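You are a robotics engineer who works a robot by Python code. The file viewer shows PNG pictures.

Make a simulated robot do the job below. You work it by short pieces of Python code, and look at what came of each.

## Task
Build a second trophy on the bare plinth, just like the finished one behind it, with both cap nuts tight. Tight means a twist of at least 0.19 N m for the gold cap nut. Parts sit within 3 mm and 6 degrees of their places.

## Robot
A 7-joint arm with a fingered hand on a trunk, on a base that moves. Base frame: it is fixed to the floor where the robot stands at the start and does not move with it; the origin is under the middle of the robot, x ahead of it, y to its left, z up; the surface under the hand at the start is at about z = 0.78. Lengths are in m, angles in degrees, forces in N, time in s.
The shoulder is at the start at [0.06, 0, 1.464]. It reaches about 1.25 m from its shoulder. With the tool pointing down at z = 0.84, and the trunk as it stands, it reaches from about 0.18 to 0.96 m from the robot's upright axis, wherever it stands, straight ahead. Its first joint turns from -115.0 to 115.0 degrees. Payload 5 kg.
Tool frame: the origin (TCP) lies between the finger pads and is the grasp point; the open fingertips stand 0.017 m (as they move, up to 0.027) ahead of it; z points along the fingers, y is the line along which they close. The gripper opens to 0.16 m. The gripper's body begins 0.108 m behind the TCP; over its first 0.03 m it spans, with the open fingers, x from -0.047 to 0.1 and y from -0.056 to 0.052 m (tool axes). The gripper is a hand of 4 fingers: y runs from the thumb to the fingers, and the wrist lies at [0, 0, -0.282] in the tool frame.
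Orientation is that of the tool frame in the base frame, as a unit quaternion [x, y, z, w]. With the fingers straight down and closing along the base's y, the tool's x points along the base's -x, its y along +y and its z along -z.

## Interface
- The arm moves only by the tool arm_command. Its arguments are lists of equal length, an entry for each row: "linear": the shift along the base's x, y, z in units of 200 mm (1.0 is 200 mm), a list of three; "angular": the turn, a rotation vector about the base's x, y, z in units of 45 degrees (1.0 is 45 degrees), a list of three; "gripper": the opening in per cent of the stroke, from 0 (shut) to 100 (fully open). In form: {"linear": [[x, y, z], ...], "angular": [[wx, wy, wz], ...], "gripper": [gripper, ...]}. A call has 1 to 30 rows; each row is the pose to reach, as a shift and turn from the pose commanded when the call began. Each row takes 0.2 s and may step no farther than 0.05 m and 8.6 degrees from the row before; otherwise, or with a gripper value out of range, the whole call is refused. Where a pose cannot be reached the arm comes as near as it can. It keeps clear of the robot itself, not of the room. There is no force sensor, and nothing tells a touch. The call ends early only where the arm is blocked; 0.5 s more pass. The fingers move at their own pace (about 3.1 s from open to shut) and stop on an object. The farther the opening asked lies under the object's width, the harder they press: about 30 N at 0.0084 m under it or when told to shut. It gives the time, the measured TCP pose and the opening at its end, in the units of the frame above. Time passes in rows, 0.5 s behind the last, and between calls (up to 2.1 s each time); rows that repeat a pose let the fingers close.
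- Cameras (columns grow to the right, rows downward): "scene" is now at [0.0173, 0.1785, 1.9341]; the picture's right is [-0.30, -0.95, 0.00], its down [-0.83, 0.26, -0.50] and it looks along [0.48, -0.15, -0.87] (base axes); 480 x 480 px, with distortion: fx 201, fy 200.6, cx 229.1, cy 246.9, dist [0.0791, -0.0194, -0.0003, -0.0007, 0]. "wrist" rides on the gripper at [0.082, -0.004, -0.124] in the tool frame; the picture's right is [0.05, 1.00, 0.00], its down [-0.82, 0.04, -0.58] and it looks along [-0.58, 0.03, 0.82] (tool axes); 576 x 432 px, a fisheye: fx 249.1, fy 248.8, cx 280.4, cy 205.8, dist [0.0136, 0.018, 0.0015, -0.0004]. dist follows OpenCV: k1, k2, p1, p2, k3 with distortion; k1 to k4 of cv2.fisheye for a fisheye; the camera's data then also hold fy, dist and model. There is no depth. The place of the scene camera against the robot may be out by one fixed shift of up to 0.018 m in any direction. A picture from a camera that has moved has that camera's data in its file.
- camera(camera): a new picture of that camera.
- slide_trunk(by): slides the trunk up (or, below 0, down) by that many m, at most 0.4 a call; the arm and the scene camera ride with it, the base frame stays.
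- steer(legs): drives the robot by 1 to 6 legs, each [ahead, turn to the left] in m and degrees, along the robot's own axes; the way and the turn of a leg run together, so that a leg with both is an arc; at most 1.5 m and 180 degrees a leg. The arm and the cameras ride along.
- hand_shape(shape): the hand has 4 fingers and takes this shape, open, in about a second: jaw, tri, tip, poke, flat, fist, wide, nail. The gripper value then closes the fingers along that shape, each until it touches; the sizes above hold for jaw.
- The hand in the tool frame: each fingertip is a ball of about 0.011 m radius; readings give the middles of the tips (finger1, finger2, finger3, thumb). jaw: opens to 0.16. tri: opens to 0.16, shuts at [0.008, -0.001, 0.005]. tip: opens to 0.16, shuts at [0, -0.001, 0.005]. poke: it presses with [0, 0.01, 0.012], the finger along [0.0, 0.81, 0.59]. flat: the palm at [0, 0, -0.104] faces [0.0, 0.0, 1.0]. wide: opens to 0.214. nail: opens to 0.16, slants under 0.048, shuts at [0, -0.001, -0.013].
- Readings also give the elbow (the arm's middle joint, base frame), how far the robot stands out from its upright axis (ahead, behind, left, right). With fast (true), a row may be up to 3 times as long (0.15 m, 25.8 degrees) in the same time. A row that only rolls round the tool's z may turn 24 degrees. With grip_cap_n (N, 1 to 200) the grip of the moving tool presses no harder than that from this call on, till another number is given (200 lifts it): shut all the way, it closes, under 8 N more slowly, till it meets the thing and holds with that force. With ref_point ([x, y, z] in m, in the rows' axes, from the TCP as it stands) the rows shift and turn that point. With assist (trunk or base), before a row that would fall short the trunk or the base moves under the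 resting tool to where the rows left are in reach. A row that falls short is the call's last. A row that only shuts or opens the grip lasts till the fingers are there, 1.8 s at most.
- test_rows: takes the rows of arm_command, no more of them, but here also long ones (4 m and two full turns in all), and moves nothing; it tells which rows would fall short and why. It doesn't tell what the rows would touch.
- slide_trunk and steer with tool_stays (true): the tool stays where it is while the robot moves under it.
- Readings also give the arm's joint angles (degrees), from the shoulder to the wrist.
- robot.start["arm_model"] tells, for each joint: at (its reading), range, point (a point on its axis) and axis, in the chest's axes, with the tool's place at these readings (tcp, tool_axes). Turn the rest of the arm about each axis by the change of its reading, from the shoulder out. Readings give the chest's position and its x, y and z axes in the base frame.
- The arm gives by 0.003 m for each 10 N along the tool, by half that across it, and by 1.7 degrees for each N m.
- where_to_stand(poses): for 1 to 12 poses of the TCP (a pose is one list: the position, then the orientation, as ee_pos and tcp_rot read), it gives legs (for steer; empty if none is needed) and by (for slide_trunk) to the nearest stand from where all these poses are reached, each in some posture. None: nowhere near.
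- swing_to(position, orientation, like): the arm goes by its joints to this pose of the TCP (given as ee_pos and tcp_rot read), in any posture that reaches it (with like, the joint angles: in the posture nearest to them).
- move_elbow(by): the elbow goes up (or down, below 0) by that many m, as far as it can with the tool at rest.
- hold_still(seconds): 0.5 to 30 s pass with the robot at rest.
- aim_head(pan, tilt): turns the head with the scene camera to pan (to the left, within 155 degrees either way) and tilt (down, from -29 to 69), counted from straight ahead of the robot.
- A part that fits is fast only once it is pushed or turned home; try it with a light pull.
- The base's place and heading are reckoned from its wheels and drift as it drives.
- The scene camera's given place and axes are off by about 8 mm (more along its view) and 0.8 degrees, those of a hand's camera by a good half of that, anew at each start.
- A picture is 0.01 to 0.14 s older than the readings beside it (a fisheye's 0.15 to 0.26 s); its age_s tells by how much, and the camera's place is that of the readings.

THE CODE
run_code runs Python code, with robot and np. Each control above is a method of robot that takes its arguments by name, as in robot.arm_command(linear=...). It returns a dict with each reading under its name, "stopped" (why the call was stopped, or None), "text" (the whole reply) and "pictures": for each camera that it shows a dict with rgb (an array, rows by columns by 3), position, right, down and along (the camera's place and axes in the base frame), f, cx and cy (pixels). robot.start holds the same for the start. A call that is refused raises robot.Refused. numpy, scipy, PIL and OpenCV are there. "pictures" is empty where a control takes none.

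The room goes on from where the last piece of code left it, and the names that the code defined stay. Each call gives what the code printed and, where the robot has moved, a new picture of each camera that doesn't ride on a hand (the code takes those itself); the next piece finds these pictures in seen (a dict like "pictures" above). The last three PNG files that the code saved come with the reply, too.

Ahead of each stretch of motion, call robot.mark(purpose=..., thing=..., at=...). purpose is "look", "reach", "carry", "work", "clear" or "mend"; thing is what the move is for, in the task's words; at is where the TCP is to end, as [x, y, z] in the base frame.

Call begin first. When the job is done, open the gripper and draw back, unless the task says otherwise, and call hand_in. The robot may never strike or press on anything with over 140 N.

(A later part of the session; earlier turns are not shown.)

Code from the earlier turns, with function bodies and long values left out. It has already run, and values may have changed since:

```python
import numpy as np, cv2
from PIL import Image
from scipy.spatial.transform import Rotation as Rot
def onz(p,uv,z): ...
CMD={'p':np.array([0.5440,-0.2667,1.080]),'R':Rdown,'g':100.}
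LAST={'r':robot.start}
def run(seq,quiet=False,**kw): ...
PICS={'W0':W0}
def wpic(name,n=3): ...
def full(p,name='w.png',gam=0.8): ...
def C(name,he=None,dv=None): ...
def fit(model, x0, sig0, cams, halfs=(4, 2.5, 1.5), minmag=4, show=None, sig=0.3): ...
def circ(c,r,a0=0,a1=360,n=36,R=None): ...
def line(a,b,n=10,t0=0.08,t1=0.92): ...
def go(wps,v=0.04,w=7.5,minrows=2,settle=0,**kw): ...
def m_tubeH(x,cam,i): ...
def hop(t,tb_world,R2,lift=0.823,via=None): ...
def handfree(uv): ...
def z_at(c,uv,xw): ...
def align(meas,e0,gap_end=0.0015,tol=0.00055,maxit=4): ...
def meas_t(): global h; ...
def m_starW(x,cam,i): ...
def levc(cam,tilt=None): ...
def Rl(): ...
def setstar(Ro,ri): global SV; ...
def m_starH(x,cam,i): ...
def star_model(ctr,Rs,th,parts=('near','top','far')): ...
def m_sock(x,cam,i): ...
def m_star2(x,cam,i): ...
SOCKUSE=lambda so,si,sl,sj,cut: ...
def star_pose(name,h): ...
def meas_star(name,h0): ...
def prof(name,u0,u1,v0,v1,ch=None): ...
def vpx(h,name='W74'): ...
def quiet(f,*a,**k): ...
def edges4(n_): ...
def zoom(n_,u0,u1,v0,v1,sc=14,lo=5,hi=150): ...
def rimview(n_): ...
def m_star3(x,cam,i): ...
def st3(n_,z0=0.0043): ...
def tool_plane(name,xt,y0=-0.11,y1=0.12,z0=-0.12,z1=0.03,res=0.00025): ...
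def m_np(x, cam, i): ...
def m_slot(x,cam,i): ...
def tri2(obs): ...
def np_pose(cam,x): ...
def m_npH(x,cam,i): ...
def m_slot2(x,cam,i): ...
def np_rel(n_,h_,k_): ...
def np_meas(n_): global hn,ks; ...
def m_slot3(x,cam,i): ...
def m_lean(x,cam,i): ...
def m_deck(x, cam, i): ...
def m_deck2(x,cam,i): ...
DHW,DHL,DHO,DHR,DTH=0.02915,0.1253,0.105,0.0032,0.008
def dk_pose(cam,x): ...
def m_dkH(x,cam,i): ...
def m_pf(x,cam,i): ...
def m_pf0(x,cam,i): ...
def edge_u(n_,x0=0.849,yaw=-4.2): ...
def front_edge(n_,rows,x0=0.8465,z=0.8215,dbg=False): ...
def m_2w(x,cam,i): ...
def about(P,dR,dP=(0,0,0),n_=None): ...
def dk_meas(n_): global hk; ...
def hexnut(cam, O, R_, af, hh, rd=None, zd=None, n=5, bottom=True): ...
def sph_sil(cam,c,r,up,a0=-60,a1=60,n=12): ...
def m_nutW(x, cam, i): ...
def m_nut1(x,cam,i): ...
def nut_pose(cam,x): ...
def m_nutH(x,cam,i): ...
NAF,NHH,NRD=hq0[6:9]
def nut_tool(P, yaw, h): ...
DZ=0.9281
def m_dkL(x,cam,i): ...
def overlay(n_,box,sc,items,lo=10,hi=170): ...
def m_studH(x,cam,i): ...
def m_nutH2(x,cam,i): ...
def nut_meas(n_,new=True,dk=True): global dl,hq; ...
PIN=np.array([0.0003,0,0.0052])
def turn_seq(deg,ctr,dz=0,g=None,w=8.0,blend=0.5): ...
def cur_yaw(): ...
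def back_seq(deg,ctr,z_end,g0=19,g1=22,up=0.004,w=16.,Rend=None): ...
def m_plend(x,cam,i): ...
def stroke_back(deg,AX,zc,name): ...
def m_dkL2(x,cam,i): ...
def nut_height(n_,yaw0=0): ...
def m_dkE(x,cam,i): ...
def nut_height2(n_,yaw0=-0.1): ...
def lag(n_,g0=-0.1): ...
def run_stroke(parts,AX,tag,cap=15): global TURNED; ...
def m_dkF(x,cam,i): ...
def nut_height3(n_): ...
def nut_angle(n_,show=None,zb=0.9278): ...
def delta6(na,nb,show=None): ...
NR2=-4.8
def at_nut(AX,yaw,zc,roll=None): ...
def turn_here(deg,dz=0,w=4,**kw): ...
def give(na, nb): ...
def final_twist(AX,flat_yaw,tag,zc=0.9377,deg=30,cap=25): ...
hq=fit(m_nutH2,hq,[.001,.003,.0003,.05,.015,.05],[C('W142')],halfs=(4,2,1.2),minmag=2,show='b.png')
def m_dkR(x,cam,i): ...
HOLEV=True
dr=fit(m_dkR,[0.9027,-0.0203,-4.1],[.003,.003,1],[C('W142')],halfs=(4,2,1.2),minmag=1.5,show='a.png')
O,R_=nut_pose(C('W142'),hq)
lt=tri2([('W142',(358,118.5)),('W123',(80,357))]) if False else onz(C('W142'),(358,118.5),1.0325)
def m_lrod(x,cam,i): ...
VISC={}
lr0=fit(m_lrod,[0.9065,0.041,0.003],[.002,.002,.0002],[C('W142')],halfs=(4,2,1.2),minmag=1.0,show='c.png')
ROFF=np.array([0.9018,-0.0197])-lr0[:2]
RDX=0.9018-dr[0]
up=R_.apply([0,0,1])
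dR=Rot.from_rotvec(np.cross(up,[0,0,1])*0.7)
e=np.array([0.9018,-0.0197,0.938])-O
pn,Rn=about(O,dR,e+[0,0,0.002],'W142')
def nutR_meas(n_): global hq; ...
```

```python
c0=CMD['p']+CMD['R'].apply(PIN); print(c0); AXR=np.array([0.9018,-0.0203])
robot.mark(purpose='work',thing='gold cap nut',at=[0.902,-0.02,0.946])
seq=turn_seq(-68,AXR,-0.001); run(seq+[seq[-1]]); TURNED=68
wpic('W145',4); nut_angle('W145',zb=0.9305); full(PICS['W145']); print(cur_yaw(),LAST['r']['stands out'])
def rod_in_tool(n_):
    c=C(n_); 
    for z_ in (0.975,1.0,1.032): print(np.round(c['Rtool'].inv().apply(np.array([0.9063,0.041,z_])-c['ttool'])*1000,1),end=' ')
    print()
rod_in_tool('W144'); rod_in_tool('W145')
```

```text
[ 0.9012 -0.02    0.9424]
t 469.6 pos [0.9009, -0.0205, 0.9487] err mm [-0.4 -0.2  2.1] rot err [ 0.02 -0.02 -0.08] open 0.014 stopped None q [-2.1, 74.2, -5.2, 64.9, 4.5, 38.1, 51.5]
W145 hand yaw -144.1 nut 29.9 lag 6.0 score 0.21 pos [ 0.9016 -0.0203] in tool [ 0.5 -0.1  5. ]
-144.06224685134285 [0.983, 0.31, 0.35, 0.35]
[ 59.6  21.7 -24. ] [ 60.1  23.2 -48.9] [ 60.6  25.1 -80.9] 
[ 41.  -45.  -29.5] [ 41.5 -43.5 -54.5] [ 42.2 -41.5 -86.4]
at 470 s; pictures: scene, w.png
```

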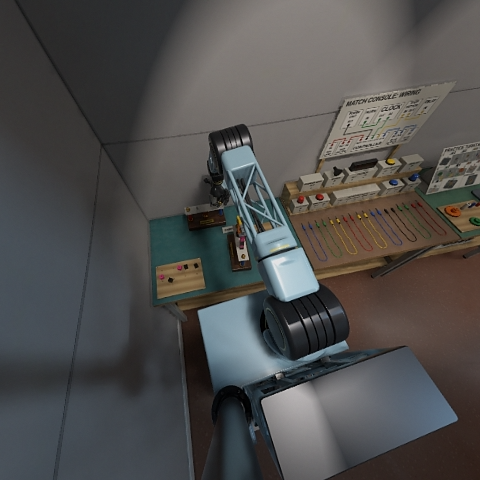

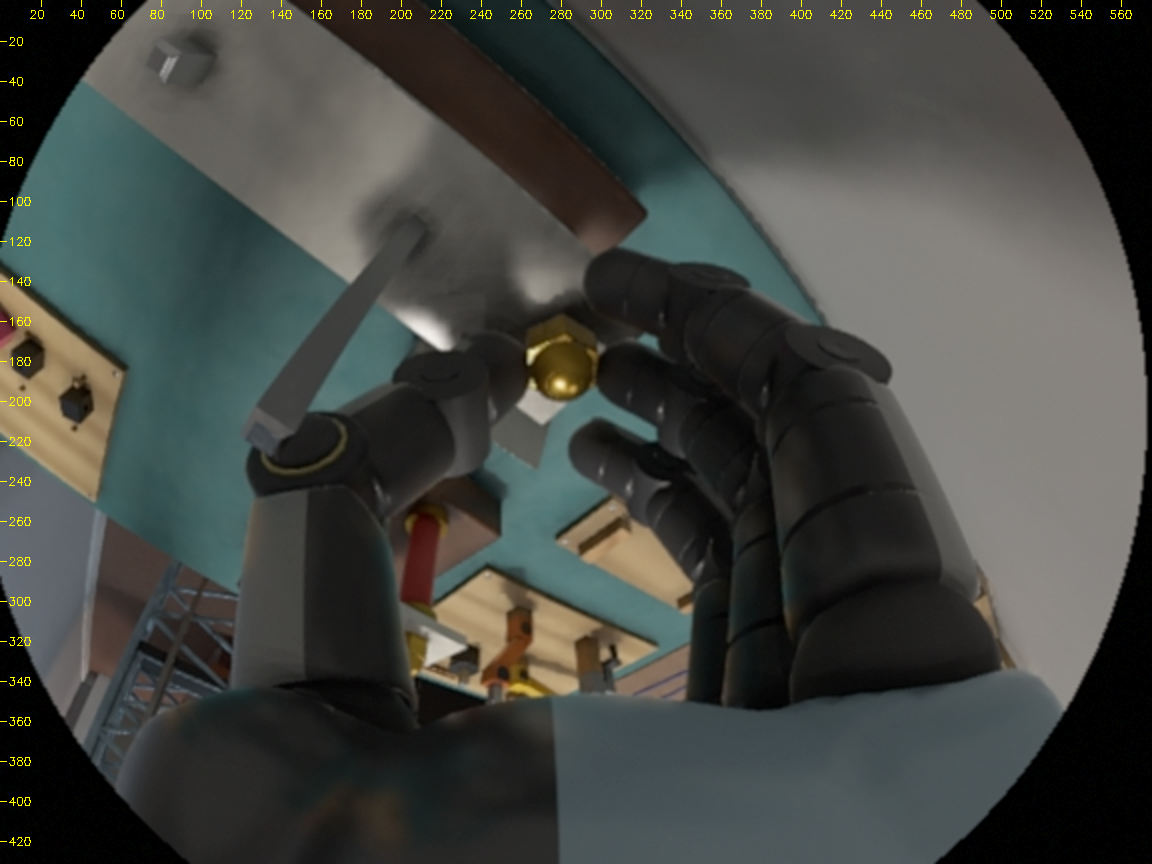

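```python
YA,YB=-67.,-155.
def prof_(deg,w):
    N=int(np.ceil(abs(deg)/w))+1; wt=np.ones(N); wt[0]=.5; wt[-1]=.4; return np.cumsum(wt)/wt.sum()
def cycle(AX,y0=YA,y1=YB,cap=12,roll=-4.0,gc=8.,stop_open=False):
    global TURNED
    zc=max(0.9396,0.9318-TURNED/360*0.001+0.0108); ys=cur_yaw(); ys=(ys+200)%360-200
    pc,Rc=CMD['p'].copy(),CMD['R']; p_s,R_s=at_nut(AX,ys,zc+0.001,roll)
    seq=[(pc,Rc,19.),(pc,Rc,19.)]
    for s in prof_(y0-ys,16):
        p_,R_=at_nut(AX,ys+(y0-ys)*s,zc+0.0015*min(1,(1-s)*4),roll); seq.append((p_,R_,20. if s<0.8 else 18.))
    seq+=[(p_,R_,18.),(p_,R_,gc),(p_,R_,gc),(p_,R_,gc)]
    for s in prof_(y0-y1,10):
        p_,R_=at_nut(AX,y0+(y1-y0)*s,zc-0.0003*s,roll); seq.append((p_,R_,gc))
    r=run(seq,fast=True,grip_cap_n=cap); TURNED+=y0-y1; return r
seq=turn_seq(-11,AXR,0); run(seq,quiet=True); TURNED+=11
NA=[]
for i in range(3):
    cycle(AXR); n_=f'R{len(NA)}'; wpic(n_,2); NA.append(nut_angle(n_,zb=max(0.9278,0.9315-TURNED/360*0.001))[0]); print(TURNED,LAST['r']['fingertips'][1],LAST['r']['fingertips'][3],LAST['r']['stands out'][0])
Image.fromarray(np.hstack([zoom(f'R{i}',245,315,145,215,6,5,160) for i in range(3)])).save('a.png'); full(PICS['R2'])
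```

```text
t 477.4 pos [0.9016, -0.0185, 0.9486] err mm [-0.3  1.9  1.2] rot err [ 0.08  0.2  -0.16] open 0.0169 stopped None q [-4.4, 75.4, -8.7, 62.8, 7.2, 40.9, 62.1]
R0 hand yaw -155.1 nut 49.6 lag -24.7 score 0.23 pos [ 0.9017 -0.0194] in tool [-0.1 -0.1  5.1]
167.0 [0.0002, 0.0217, 0.0071] [-0.0002, -0.0201, 0.0028] 0.997
t 483.7 pos [0.9013, -0.019, 0.9484] err mm [-0.6  1.4  1.2] rot err [0.1  0.1  0.32] open 0.0168 stopped None q [-4.3, 75.0, -8.5, 63.2, 7.2, 40.6, 61.6]
R1 hand yaw -154.8 nut 22.1 lag 3.1 score 0.23 pos [ 0.9017 -0.0202] in tool [0.3 0.4 5.1]
255.0 [0.0002, 0.0217, 0.0071] [0.0001, -0.0211, 0.0038] 0.996
t 490.4 pos [0.9013, -0.0188, 0.9468] err mm [-0.6  1.6 -0.1] rot err [ 0.05 -0.16 -0.15] open 0.0149 stopped None q [-4.4, 75.0, -8.5, 63.4, 7.2, 40.2, 62.0]
R2 hand yaw -155.1 nut 54.4 lag -29.5 score 0.23 pos [ 0.9015 -0.019 ] in tool [-0.2 -0.3  3.8]
343.0 [0.0002, 0.0217, 0.0071] [0.0001, -0.0211, 0.0038] 0.996
at 490 s; pictures: scene, a.png, w.png
```

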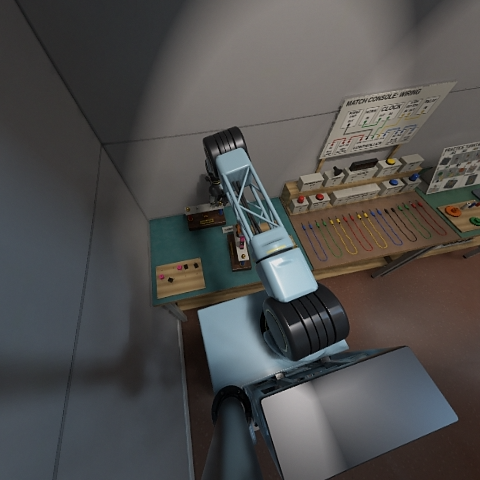

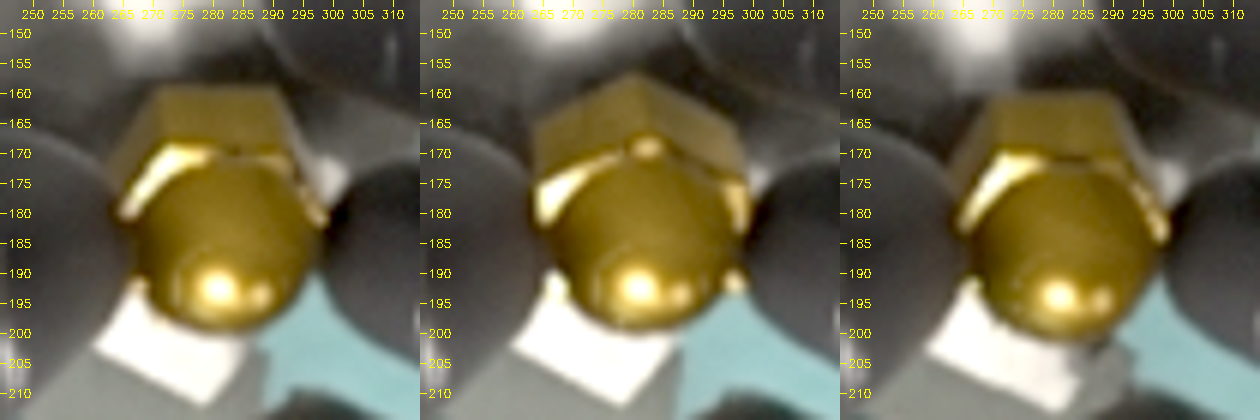

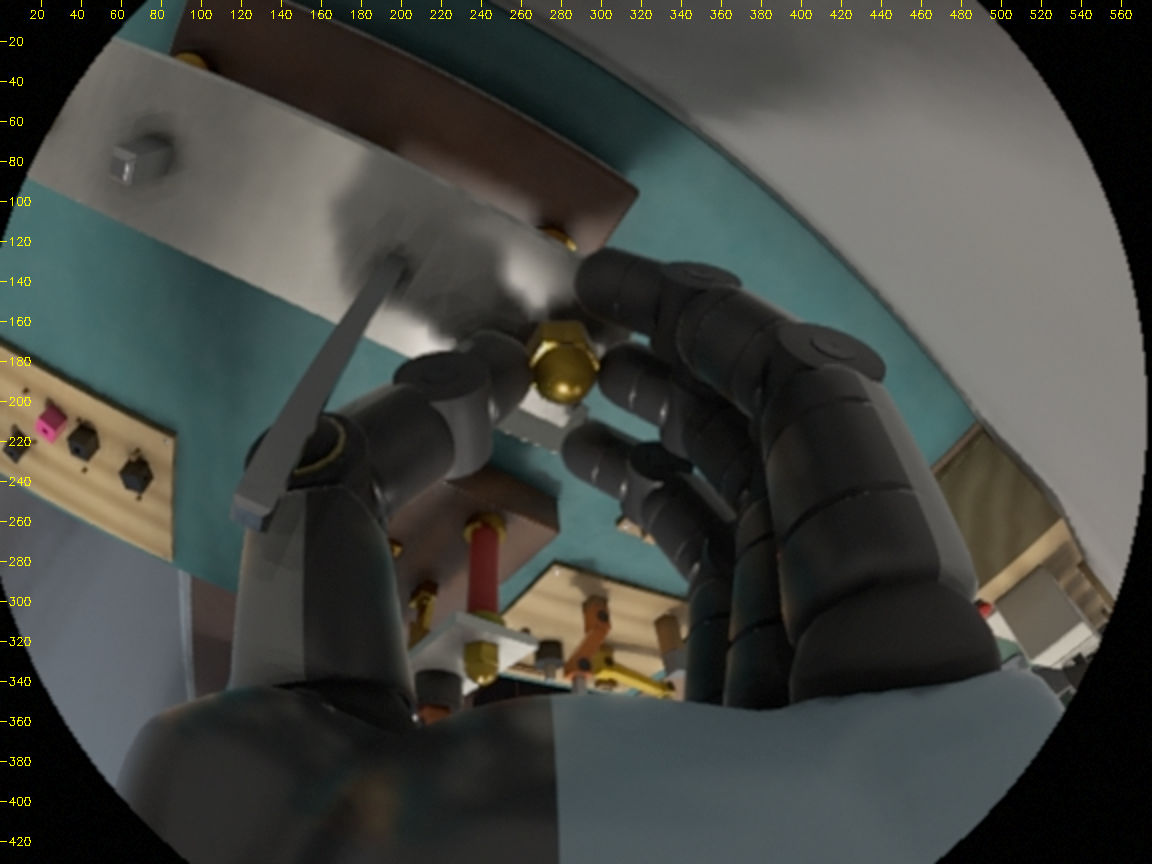

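```python
def run_cycles(n,y0=-66.,y1=-153.):
    for i in range(n):
        cycle(AXR,y0,y1); n_=f'R{len(NA)}'; wpic(n_,2); a,l,pos,t=nut_angle(n_,zb=max(0.9278,0.9315-TURNED/360*0.001))
        adv=(NA[-1]-a-(y0-y1)+30)%60-30; NA.append(a); print('   turned',TURNED,'slip %.1f'%-adv)
        if abs(adv)>9 or np.hypot(t[0],t[1])>0.0028: print('CHECK'); break
    Image.fromarray(np.hstack([zoom(f'R{i}',245,315,145,215,6,5,160) for i in range(len(NA)-3,len(NA))])).save('a.png')
run_cycles(6)
```

```text
t 496.8 pos [0.9012, -0.0179, 0.9474] err mm [-0.7  2.5  0.7] rot err [0.27 0.32 0.07] open 0.0166 stopped None q [-3.9, 75.4, -7.8, 63.0, 6.4, 40.4, 60.2]
R3 hand yaw -152.9 nut 27.8 lag -0.8 score 0.24 pos [ 0.9023 -0.0198] in tool [0.4 1.  5.2]
   turned 430.0 slip 0.4
t 503.2 pos [0.9015, -0.0194, 0.947] err mm [-0.4  1.   0.6] rot err [0.18 0.18 0.07] open 0.0201 stopped None q [-3.8, 75.2, -7.6, 63.0, 6.0, 40.5, 60.4]
R4 hand yaw -152.9 nut 55.1 lag -28.0 score 0.23 pos [ 0.9013 -0.0198] in tool [-0.6 -0.1  4.8]
   turned 517.0 slip -5.8
t 509.7 pos [0.9019, -0.0187, 0.9458] err mm [ 0.   1.7 -0.4] rot err [ 0.1   0.03 -0.26] open 0.0185 stopped None q [-3.9, 75.3, -7.7, 63.1, 6.2, 40.3, 60.5]
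R5 hand yaw -153.2 nut 34.9 lag -8.0 score 0.24 pos [ 0.9029 -0.0198] in tool [0.8 1.2 4.4]
   turned 604.0 slip 6.8
t 516.1 pos [0.9029, -0.0181, 0.9471] err mm [1.  2.3 1.2] rot err [ 0.13 -0.08 -0.26] open 0.0176 stopped None q [-3.7, 75.0, -7.5, 63.2, 5.9, 40.3, 60.7]
R6 hand yaw -153.2 nut 56.7 lag -29.8 score 0.22 pos [ 0.9016 -0.019 ] in tool [-0.6 -0.7  5.1]
   turned 691.0 slip -11.2
CHECK
at 516 s; pictures: scene, a.png
```

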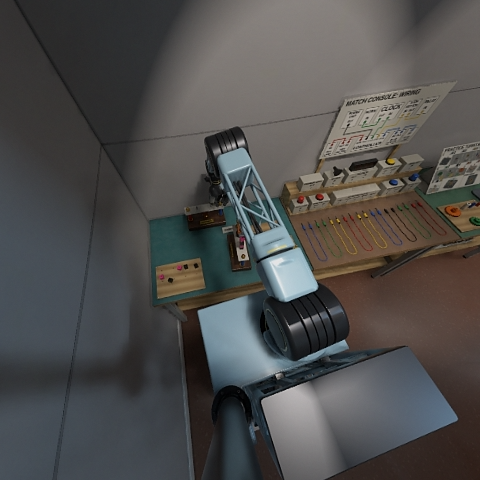

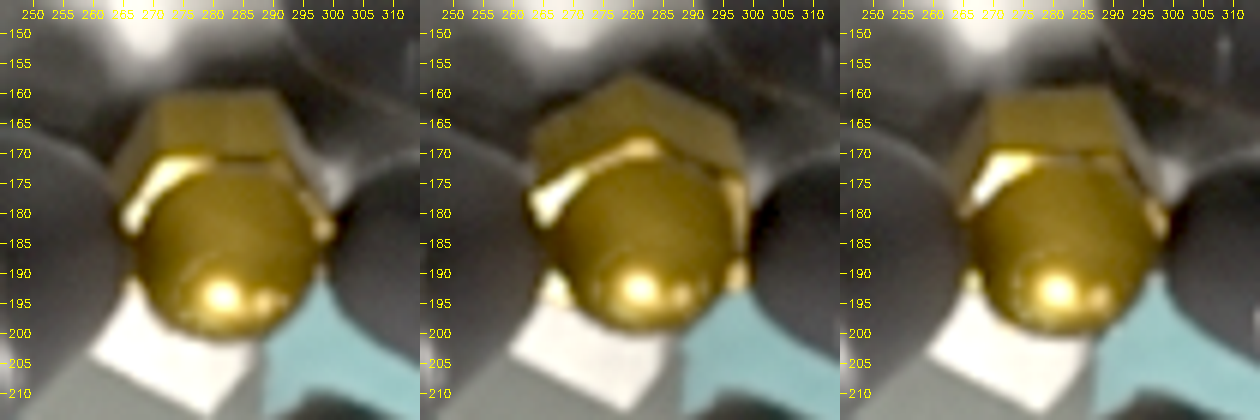

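```python
def run_cycles(n,y0=-66.,y1=-153.):
    for i in range(n):
        cycle(AXR,y0,y1); n_=f'R{len(NA)}'; wpic(n_,2); a,l,pos,t=nut_angle(n_,zb=max(0.9278,0.9315-TURNED/360*0.001))
        adv=(NA[-1]-a-(y0-y1)+30)%60-30; NA.append(a); print('   turned',TURNED,'slip %.1f'%-adv)
        if abs(adv)>15 or np.hypot(t[0],t[1])>0.0028: print('CHECK'); break
    Image.fromarray(np.hstack([zoom(f'R{i}',245,315,145,215,3,5,160) for i in range(len(NA)-6,len(NA))])).save('a.png')
AXR=np.array([0.9019,-0.0199])
run_cycles(8)
```

```text
t 522.5 pos [0.9023, -0.0185, 0.9475] err mm [0.3 1.5 1.8] rot err [ 0.13 -0.08 -0.26] open 0.018 stopped None q [-3.7, 75.0, -7.3, 63.2, 5.8, 40.4, 60.7]
R7 hand yaw -153.2 nut 34.6 lag -7.7 score 0.24 pos [ 0.9026 -0.0207] in tool [-0.1  1.1  5.7]
   turned 778.0 slip 4.9
t 528.5 pos [0.901, -0.0188, 0.9459] err mm [-1.   1.2  0.4] rot err [0.07 0.16 0.21] open 0.0162 stopped None q [-3.8, 75.3, -7.6, 63.0, 5.8, 40.4, 60.6]
R8 hand yaw -152.9 nut 55.2 lag -28.1 score 0.22 pos [ 0.9013 -0.0187] in tool [-0.  -0.8  5. ]
   turned 865.0 slip -12.4
t 534.8 pos [0.9017, -0.0185, 0.9462] err mm [-0.3  1.5  1. ] rot err [0.21 0.07 0.18] open 0.0151 stopped None q [-3.7, 75.4, -7.5, 62.9, 5.9, 40.3, 60.3]
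R9 hand yaw -152.9 nut 24.1 lag 3.0 score 0.23 pos [ 0.9024 -0.0194] in tool [0.3 0.4 5.2]
   turned 952.0 slip -4.1
t 541.2 pos [0.9019, -0.018, 0.9461] err mm [-0.1  2.   1.1] rot err [-0.12 -0.01  0.07] open 0.0165 stopped None q [-3.9, 75.5, -7.6, 63.0, 5.7, 40.1, 60.7]
R10 hand yaw -152.9 nut 55.1 lag -28.0 score 0.22 pos [ 0.9012 -0.0194] in tool [-0.8 -0.   5.1]
   turned 1039.0 slip -2.0
t 547.8 pos [0.9016, -0.0188, 0.9463] err mm [-0.4  1.2  1.6] rot err [ 0.21  0.07 -0.04] open 0.0175 stopped None q [-3.6, 75.4, -7.4, 63.0, 5.8, 40.3, 60.6]
R11 hand yaw -153.0 nut 31.9 lag -4.9 score 0.24 pos [ 0.9018 -0.0201] in tool [0.  0.5 5.7]
   turned 1126.0 slip 3.8
t 554.3 pos [0.9022, -0.0184, 0.9468] err mm [0.2 1.6 2.2] rot err [ 0.05 -0.22 -0.37] open 0.0172 stopped None q [-3.8, 75.2, -7.6, 63.2, 5.9, 40.0, 60.8]
R12 hand yaw -153.2 nut 55.0 lag -28.2 score 0.23 pos [ 0.901  -0.0192] in tool [-1.  -0.2  5.8]
   turned 1213.0 slip -9.9
t 560.8 pos [0.9019, -0.018, 0.9463] err mm [-0.1  2.   1.7] rot err [ 0.19  0.17 -0.27] open 0.0163 stopped None q [-3.9, 75.5, -7.7, 62.8, 6.2, 40.6, 60.6]
R13 hand yaw -153.2 nut 25.3 lag 1.5 score 0.25 pos [ 0.9015 -0.0204] in tool [-0.8  1.3  6. ]
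   turned 1300.0 slip -2.7
t 567.4 pos [0.9019, -0.0183, 0.9472] err mm [-0.1  1.7  2.6] rot err [ 0.08  0.14 -0.4 ] open 0.016 stopped None q [-4.0, 75.4, -7.8, 62.8, 6.2, 40.6, 60.8]
R14 hand yaw -153.3 nut 55.0 lag -28.4 score 0.24 pos [ 0.9009 -0.019 ] in tool [-0.7 -0.2  6.6]
   turned 1387.0 slip -3.3
at 567 s; pictures: scene, a.png
```

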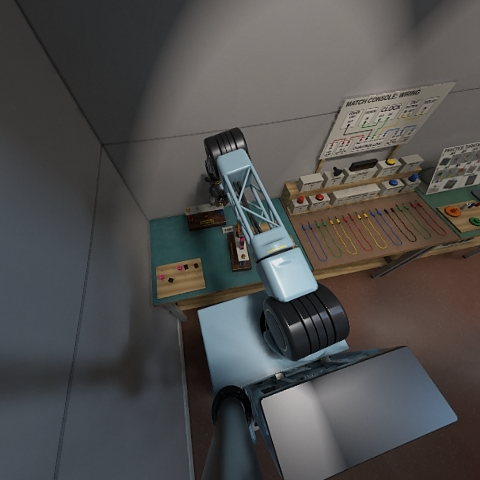

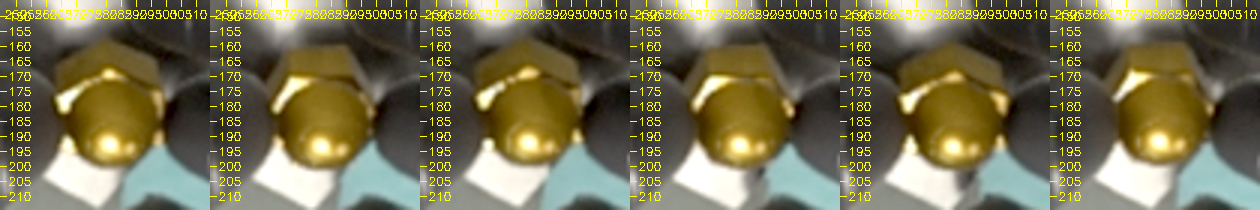

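```python
def m_dkG(x,cam,i):
    O=np.array([x[0],x[1],DZ]); Rb=Rot.from_euler('z',x[2],degrees=True); V=lambda a,b,z=0:O+Rb.apply([a,b+DHO,z]); hw=DHW
    return [line(V(-hw,-0.045),V(-hw,0.02),10),line(V(hw,-0.085),V(hw,0.0),14),line(V(-hw,-DHL),V(-hw+0.012,-DHL),5),line(V(-hw,-DHL),V(-hw,-DHL+0.01),5)]
def nutR_height(n_):
    cam=C(n_); d_=quiet(fit,m_dkG,[0.902,-0.019,-4.1],[.003,.003,3],[cam],halfs=(4,2,1.2),minmag=2,show='c.png')
    im=cam['rgb'].astype(float); sub=im[186:200,274:288].sum(2); w_=np.maximum(sub-np.percentile(sub,85),0); vv,uu=np.mgrid[186:200,274:288]; hl_=np.array([(uu*w_).sum(),(vv*w_).sum()])/w_.sum()
    a,l,pos,t=quiet(nut_angle,n_,zb=0.9295); O=np.r_[pos,0.9295]; out=[]
    for P in (O,np.array(onz(cam,hl_,0.953)).ravel()):
        d=P-cam['position']; ax=d_[:2]; t=((ax-cam['position'][:2])@d[:2])/(d[:2]@d[:2]); out.append((cam['position'][2]+t*d[2]-DZ)*1000)
    print(n_,np.round(d_,4),'bottom %.1f highlight %.1f'%tuple(out))
for i in range(0,15): nutR_height(f'R{i}')
```

```text
R0 [ 0.9028 -0.0183 -5.7086] bottom 5.5 highlight 27.9
R1 [ 0.9017 -0.0176 -3.2327] bottom 5.2 highlight 27.8
R2 [ 0.9034 -0.0186 -4.5588] bottom 5.4 highlight 27.8
R3 [ 0.9024 -0.0176 -4.5667] bottom 4.7 highlight 27.7
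R4 [ 0.9026 -0.0197 -5.2346] bottom 3.9 highlight 26.8
R5 [ 0.9034 -0.0184 -5.5544] bottom 3.9 highlight 26.8
R6 [ 0.9035 -0.0186 -6.0017] bottom 4.7 highlight 26.7
R7 [ 0.9034 -0.0193 -5.4902] bottom 4.0 highlight 26.6
R8 [ 0.902  -0.0168 -3.3031] bottom 4.1 highlight 26.2
R9 [ 0.9024 -0.017  -3.4795] bottom 3.7 highlight 26.2
R10 [ 0.9025 -0.0184 -4.1188] bottom 3.6 highlight 25.5
R11 [ 0.9021 -0.0176 -3.6527] bottom 3.5 highlight 25.5
R12 [ 0.9028 -0.0187 -4.6858] bottom 3.1 highlight 25.0
R13 [ 0.9025 -0.0202 -5.6435] bottom 1.4 highlight 24.2
R14 [ 0.9025 -0.0189 -6.9717] bottom 2.3 highlight 24.0
at 567 s; pictures: c.png
```

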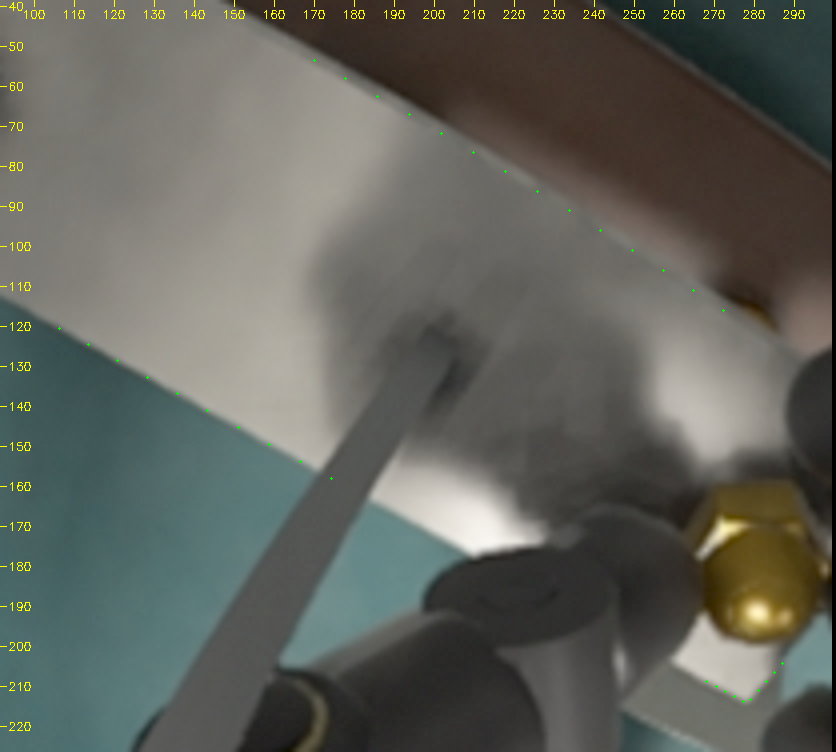

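```python
def run_cycles(n,y0=-66.,y1=-153.):
    for i in range(n):
        cycle(AXR,y0,y1); n_=f'R{len(NA)}'; wpic(n_,2); a,l,pos,t=nut_angle(n_,zb=max(0.9278,0.9315-TURNED/360*0.001))
        adv=(NA[-1]-a-90+30)%60-30; NA.append(a); print('   turned',TURNED,'slip %.1f'%-adv); nutR_height(n_)
        if abs(adv)>11 or np.hypot(t[0],t[1])>0.0025: print('CHECK'); break
    Image.fromarray(np.hstack([zoom(f'R{i}',245,315,145,215,4,5,160) for i in range(len(NA)-4,len(NA))])).save('a.png')
run_cycles(3)
```

```text
t 574.1 pos [0.9019, -0.0191, 0.9476] err mm [-0.1  0.9  3. ] rot err [ 0.32  0.09 -0.04] open 0.0175 stopped None q [-3.7, 74.9, -7.5, 63.3, 6.0, 40.4, 60.3]
R15 hand yaw -153.0 nut 59.3 lag 27.6 score 0.20 pos [ 0.9008 -0.0174] in tool [ 0.5 -1.9  7.3]
   turned 1474.0 slip -25.7
R15 [ 0.9026 -0.0181 -4.3873] bottom 1.9 highlight 25.9
CHECK
at 574 s; pictures: scene, c.png, a.png
```

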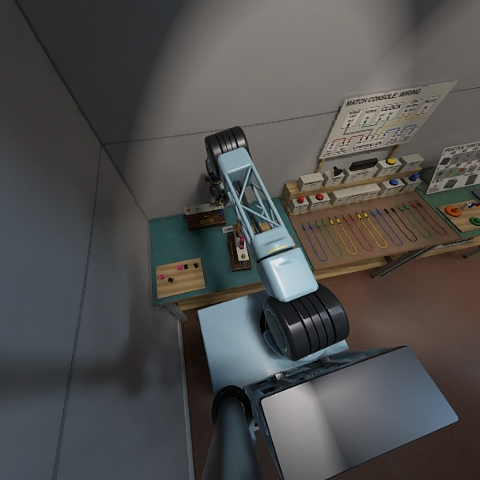

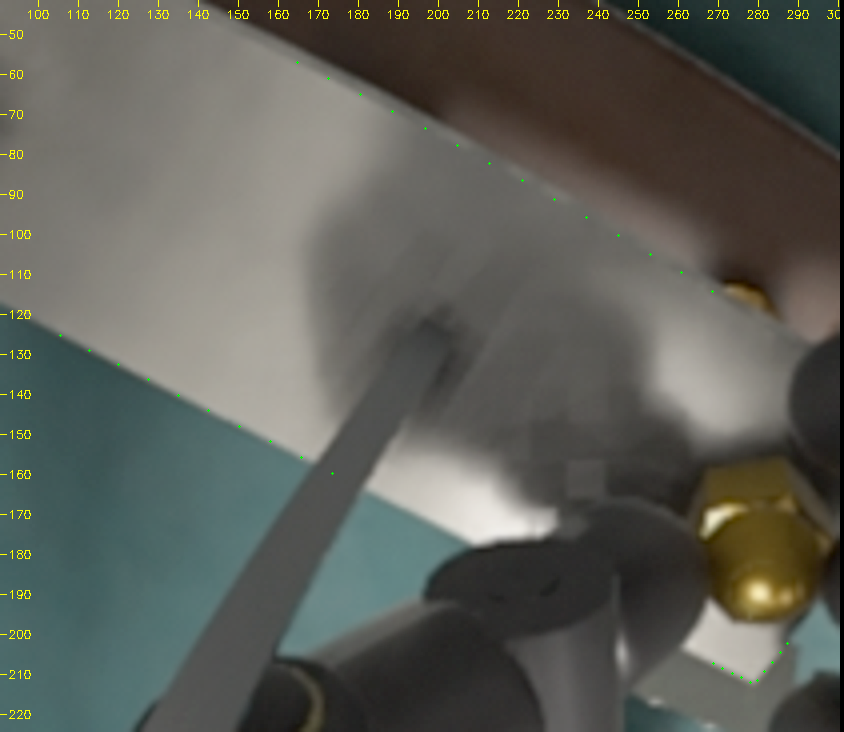

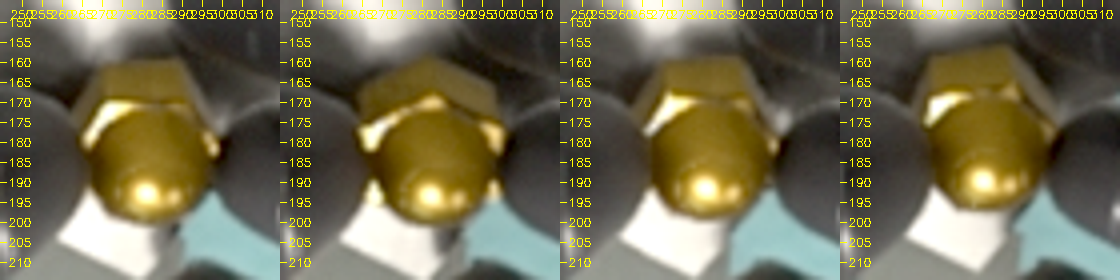

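```python
import inspect
print(sorted(PICS.keys())[-60:])
print(AXR,PIN,lr0, TURNED)
Image.fromarray(np.hstack([zoom(n_,235,325,135,225,6,5,160) for n_ in list(PICS.keys())[-3:]])).save('a.png'); print(list(PICS.keys())[-6:])
```

```text
['W48', 'W49', 'W5', 'W50', 'W51', 'W52', 'W53', 'W54', 'W55', 'W56', 'W57', 'W58', 'W59', 'W6', 'W60', 'W61', 'W62', 'W63', 'W64', 'W65', 'W66', 'W67', 'W68', 'W69', 'W7', 'W70', 'W71', 'W72', 'W73', 'W74', 'W75', 'W76', 'W77', 'W78', 'W79', 'W8', 'W80', 'W81', 'W82', 'W83', 'W84', 'W85', 'W86', 'W87', 'W88', 'W89', 'W9', 'W90', 'W91', 'W92', 'W93', 'W94', 'W95', 'W96', 'W97', 'W98', 'W99', 'al', 'hop', 'tmp']
[ 0.9019 -0.0199] [0.0003 0.     0.0052] [0.9065 0.041  0.003 ] 1474.0
['R10', 'R11', 'R12', 'R13', 'R14', 'R15']
at 574 s; pictures: a.png
```

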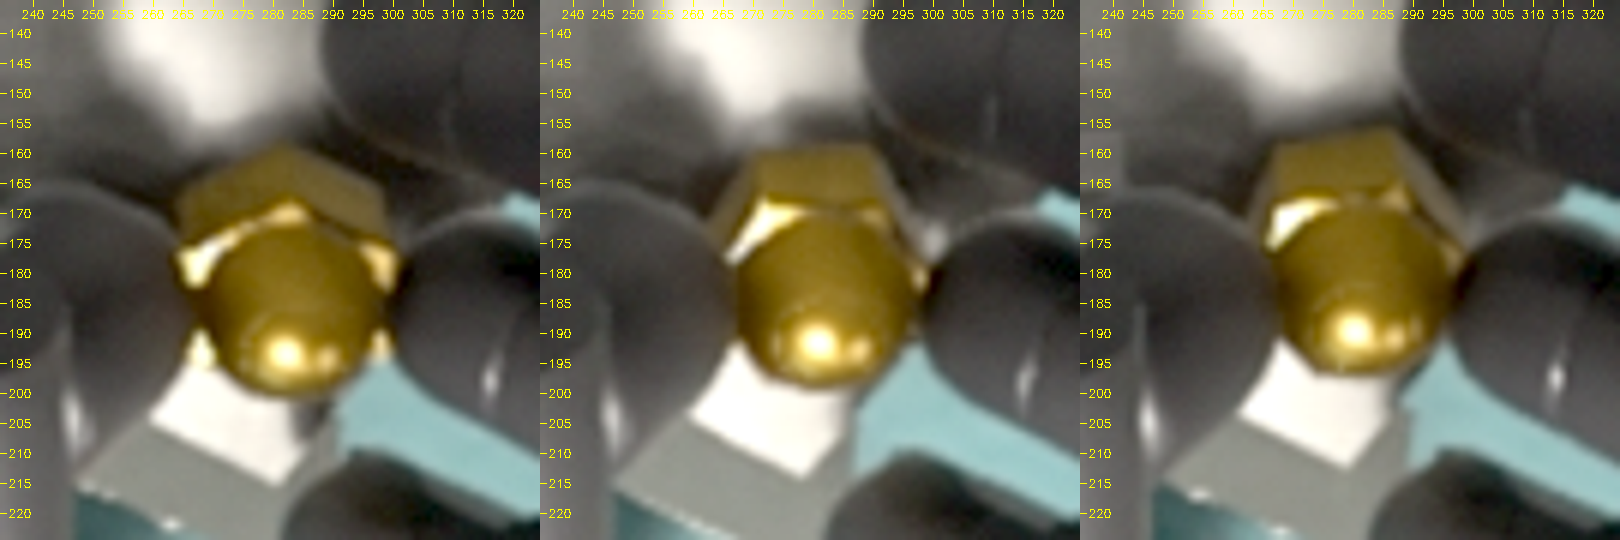

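```python
robot.mark(purpose='work',thing='gold cap nut (right): final tightening',at=[0.902,-0.020,0.940])
def tight_stroke(AX,y0,y1,tag,zc=0.9377,cap=25,w=8):
    pc,Rc=CMD['p'].copy(),CMD['R']; ys=(cur_yaw()+200)%360-200
    seq=[(pc,Rc,19.)]*(2 if CMD['g']<18 else 0)
    z0=(pc+Rc.apply([0,-0.0005,0.0053]))[2]
    for s in prof_(y0-ys,12):
        p_,R_=at_nut(AX,ys+(y0-ys)*s,z0+(zc-z0)*s); seq.append((p_,R_,20. if s<0.8 else 18.))
    seq+=[(p_,R_,17.)]+[(p_,R_,6.)]*4
    dn=np.array([0,0,-0.003]); seq+=[(p_+dn*0.6,R_,6.),(p_+dn,R_,6.)]
    n=int(np.ceil((y0-y1)/w))
    for a in np.linspace(y0,y1,n+1)[1:]:
        p_,R_=at_nut(AX,a,zc); seq.append((p_+dn,R_,6.))
    r=run(seq,fast=True,grip_cap_n=cap); wpic(tag+'a',1); nut_angle(tag+'a'); print(r['fingertips'])
    run([(CMD['p']-dn,CMD['R'],19.)]*3); wpic(tag+'b',4); a=nut_angle(tag+'b'); delta6(tag+'a',tag+'b')
    Image.fromarray(np.hstack([zoom(n_,235,325,135,225,8,5,160) for n_ in (tag+'a',tag+'b')])).save('a.png'); return a
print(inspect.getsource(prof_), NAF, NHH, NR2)
a=tight_stroke(AXR,-114,-152,'RT0')
```

```text
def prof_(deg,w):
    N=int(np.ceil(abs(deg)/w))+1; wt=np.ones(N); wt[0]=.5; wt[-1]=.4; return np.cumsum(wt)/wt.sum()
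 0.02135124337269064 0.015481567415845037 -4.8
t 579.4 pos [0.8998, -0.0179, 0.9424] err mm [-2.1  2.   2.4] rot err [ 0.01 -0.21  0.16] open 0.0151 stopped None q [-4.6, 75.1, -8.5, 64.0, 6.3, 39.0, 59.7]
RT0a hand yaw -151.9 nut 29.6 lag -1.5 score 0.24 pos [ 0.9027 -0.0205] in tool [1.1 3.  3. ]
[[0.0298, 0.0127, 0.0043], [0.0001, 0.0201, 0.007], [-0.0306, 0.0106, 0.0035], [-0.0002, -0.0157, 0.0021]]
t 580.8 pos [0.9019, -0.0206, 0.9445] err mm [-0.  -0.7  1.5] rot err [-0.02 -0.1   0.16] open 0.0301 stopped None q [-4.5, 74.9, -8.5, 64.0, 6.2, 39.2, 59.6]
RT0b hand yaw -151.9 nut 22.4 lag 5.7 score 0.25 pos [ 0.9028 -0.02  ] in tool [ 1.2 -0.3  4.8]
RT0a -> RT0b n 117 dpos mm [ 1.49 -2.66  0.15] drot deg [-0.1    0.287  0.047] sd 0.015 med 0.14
at 581 s; pictures: scene, a.png
```

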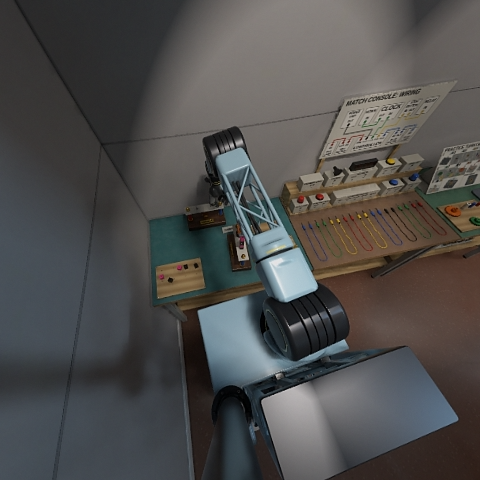

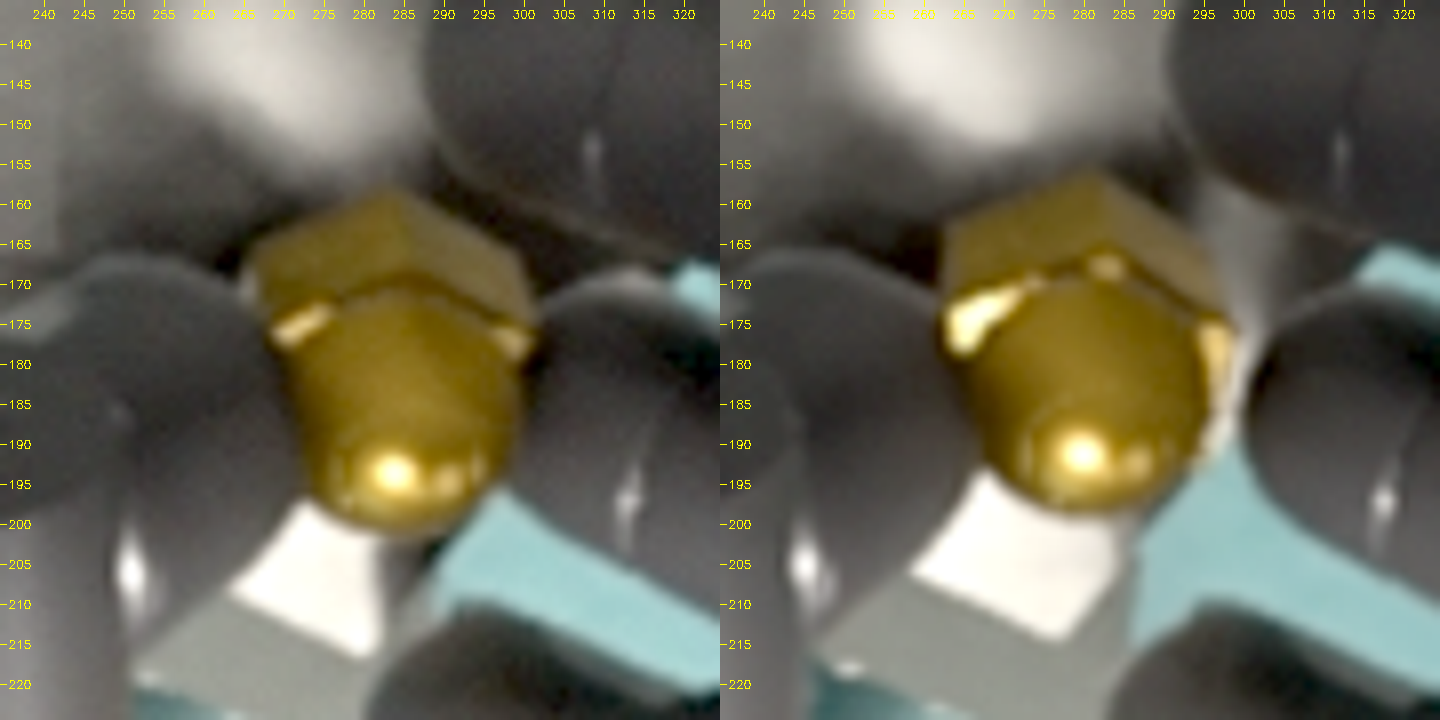

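```python
a=tight_stroke(AXR,-92,-152,'RT1')
```

```text
t 586.3 pos [0.8989, -0.0218, 0.9436] err mm [-3.  -1.9  3.6] rot err [ 0.13  0.27 -0.32] open 0.0102 stopped None q [-4.2, 75.3, -8.0, 63.8, 5.6, 39.3, 60.0]
RT1a hand yaw -152.2 nut 11.6 lag 16.2 score 0.22 pos [ 0.9024 -0.0233] in tool [2.1 2.5 3.7]
[[0.0298, 0.0074, 0.0043], [0.0004, 0.0182, 0.0072], [-0.0301, 0.0065, 0.005], [0.0007, -0.0152, 0.0024]]
t 588.4 pos [0.9022, -0.0191, 0.9454] err mm [0.3 0.8 2.4] rot err [0.29 0.09 0.16] open 0.0306 stopped None q [-4.1, 75.1, -7.9, 63.7, 5.6, 39.5, 59.8]
RT1b hand yaw -151.9 nut 58.1 lag -30.0 score 0.26 pos [ 0.9052 -0.0197] in tool [3.  1.2 5.4]
RT1a -> RT1b n 114 dpos mm [2.75 2.14 2.08] drot deg [-0.044 -0.164  0.236] sd 0.012 med 0.12
at 588 s; pictures: scene, a.png
```

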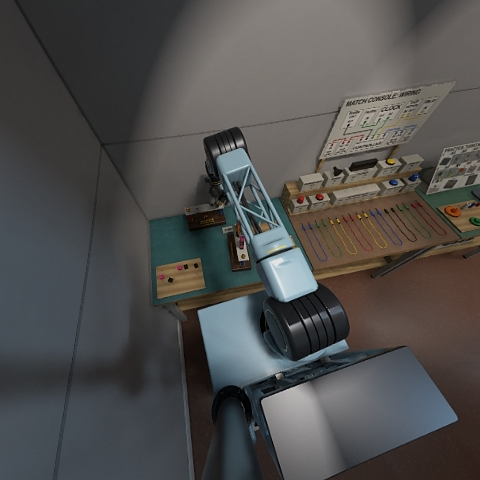

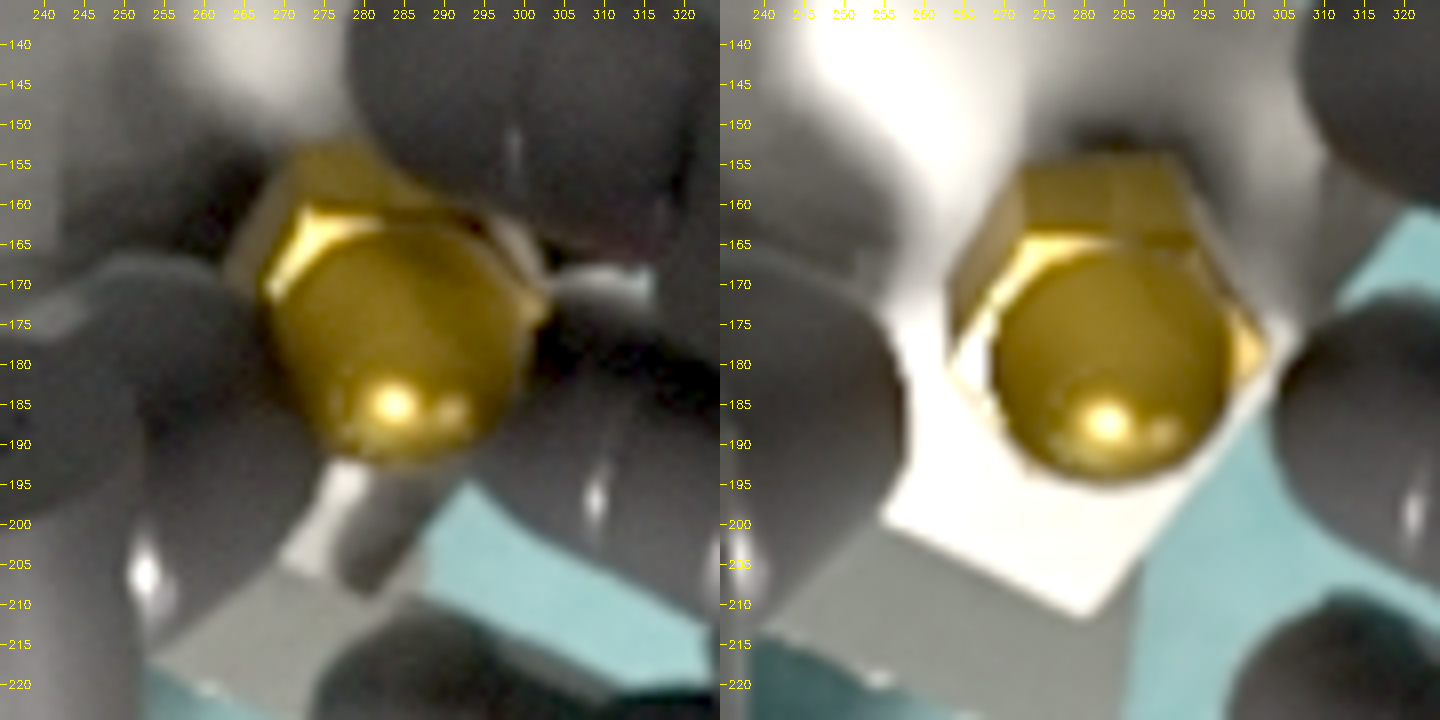

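```python
for n_ in ['R13','R14','R15','RT0b','RT1b']:
    cam=C(n_); print(n_, np.round(cam['ttool'],4)); d_=fit(m_dkG,[0.902,-0.019,-4.1],[.003,.003,3],[cam],halfs=(4,2,1.2),minmag=2,show='c.png')
delta6('RT0b','RT1b'); delta6('R14','RT1b')
wpic('RT1c',4); nut_angle('RT1c',show='b.png'); full(PICS['RT1c'])
```

```text
R13 [ 0.9014 -0.0185  0.9458]
fit [0.90246, -0.02021, -5.64351] sd [0.00018, 0.00025, 0.15091] n 21 med 0.17
R14 [ 0.9015 -0.0185  0.9464]
fit [0.90246, -0.01892, -6.97167] sd [0.00017, 0.00023, 0.12362] n 26 med 0.14
R15 [ 0.901  -0.0189  0.9472]
fit [0.90259, -0.0181, -4.38733] sd [0.00016, 0.00022, 0.1129] n 28 med 0.08
RT0b [ 0.9016 -0.0205  0.9446]
fit [0.90259, -0.01891, -3.97428] sd [0.00017, 0.00021, 0.11556] n 28 med 0.13
RT1b [ 0.9018 -0.0196  0.9451]
fit [0.90556, -0.01868, -3.05622] sd [0.00015, 0.00019, 0.10972] n 27 med 0.10
RT0b -> RT1b n 113 dpos mm [-0.1   0.78  0.79] drot deg [0.073 0.07  0.054] sd 0.013 med 0.09
R14 -> RT1b n 115 dpos mm [-0.32 -1.62 -2.48] drot deg [-0.858 -0.299 -1.432] sd 0.013 med 0.18
RT1c hand yaw -151.9 nut 58.1 lag -30.0 score 0.26 pos [ 0.9052 -0.0197] in tool [3.  1.2 5.4]
at 588 s; pictures: c.png, b.png, w.png
```

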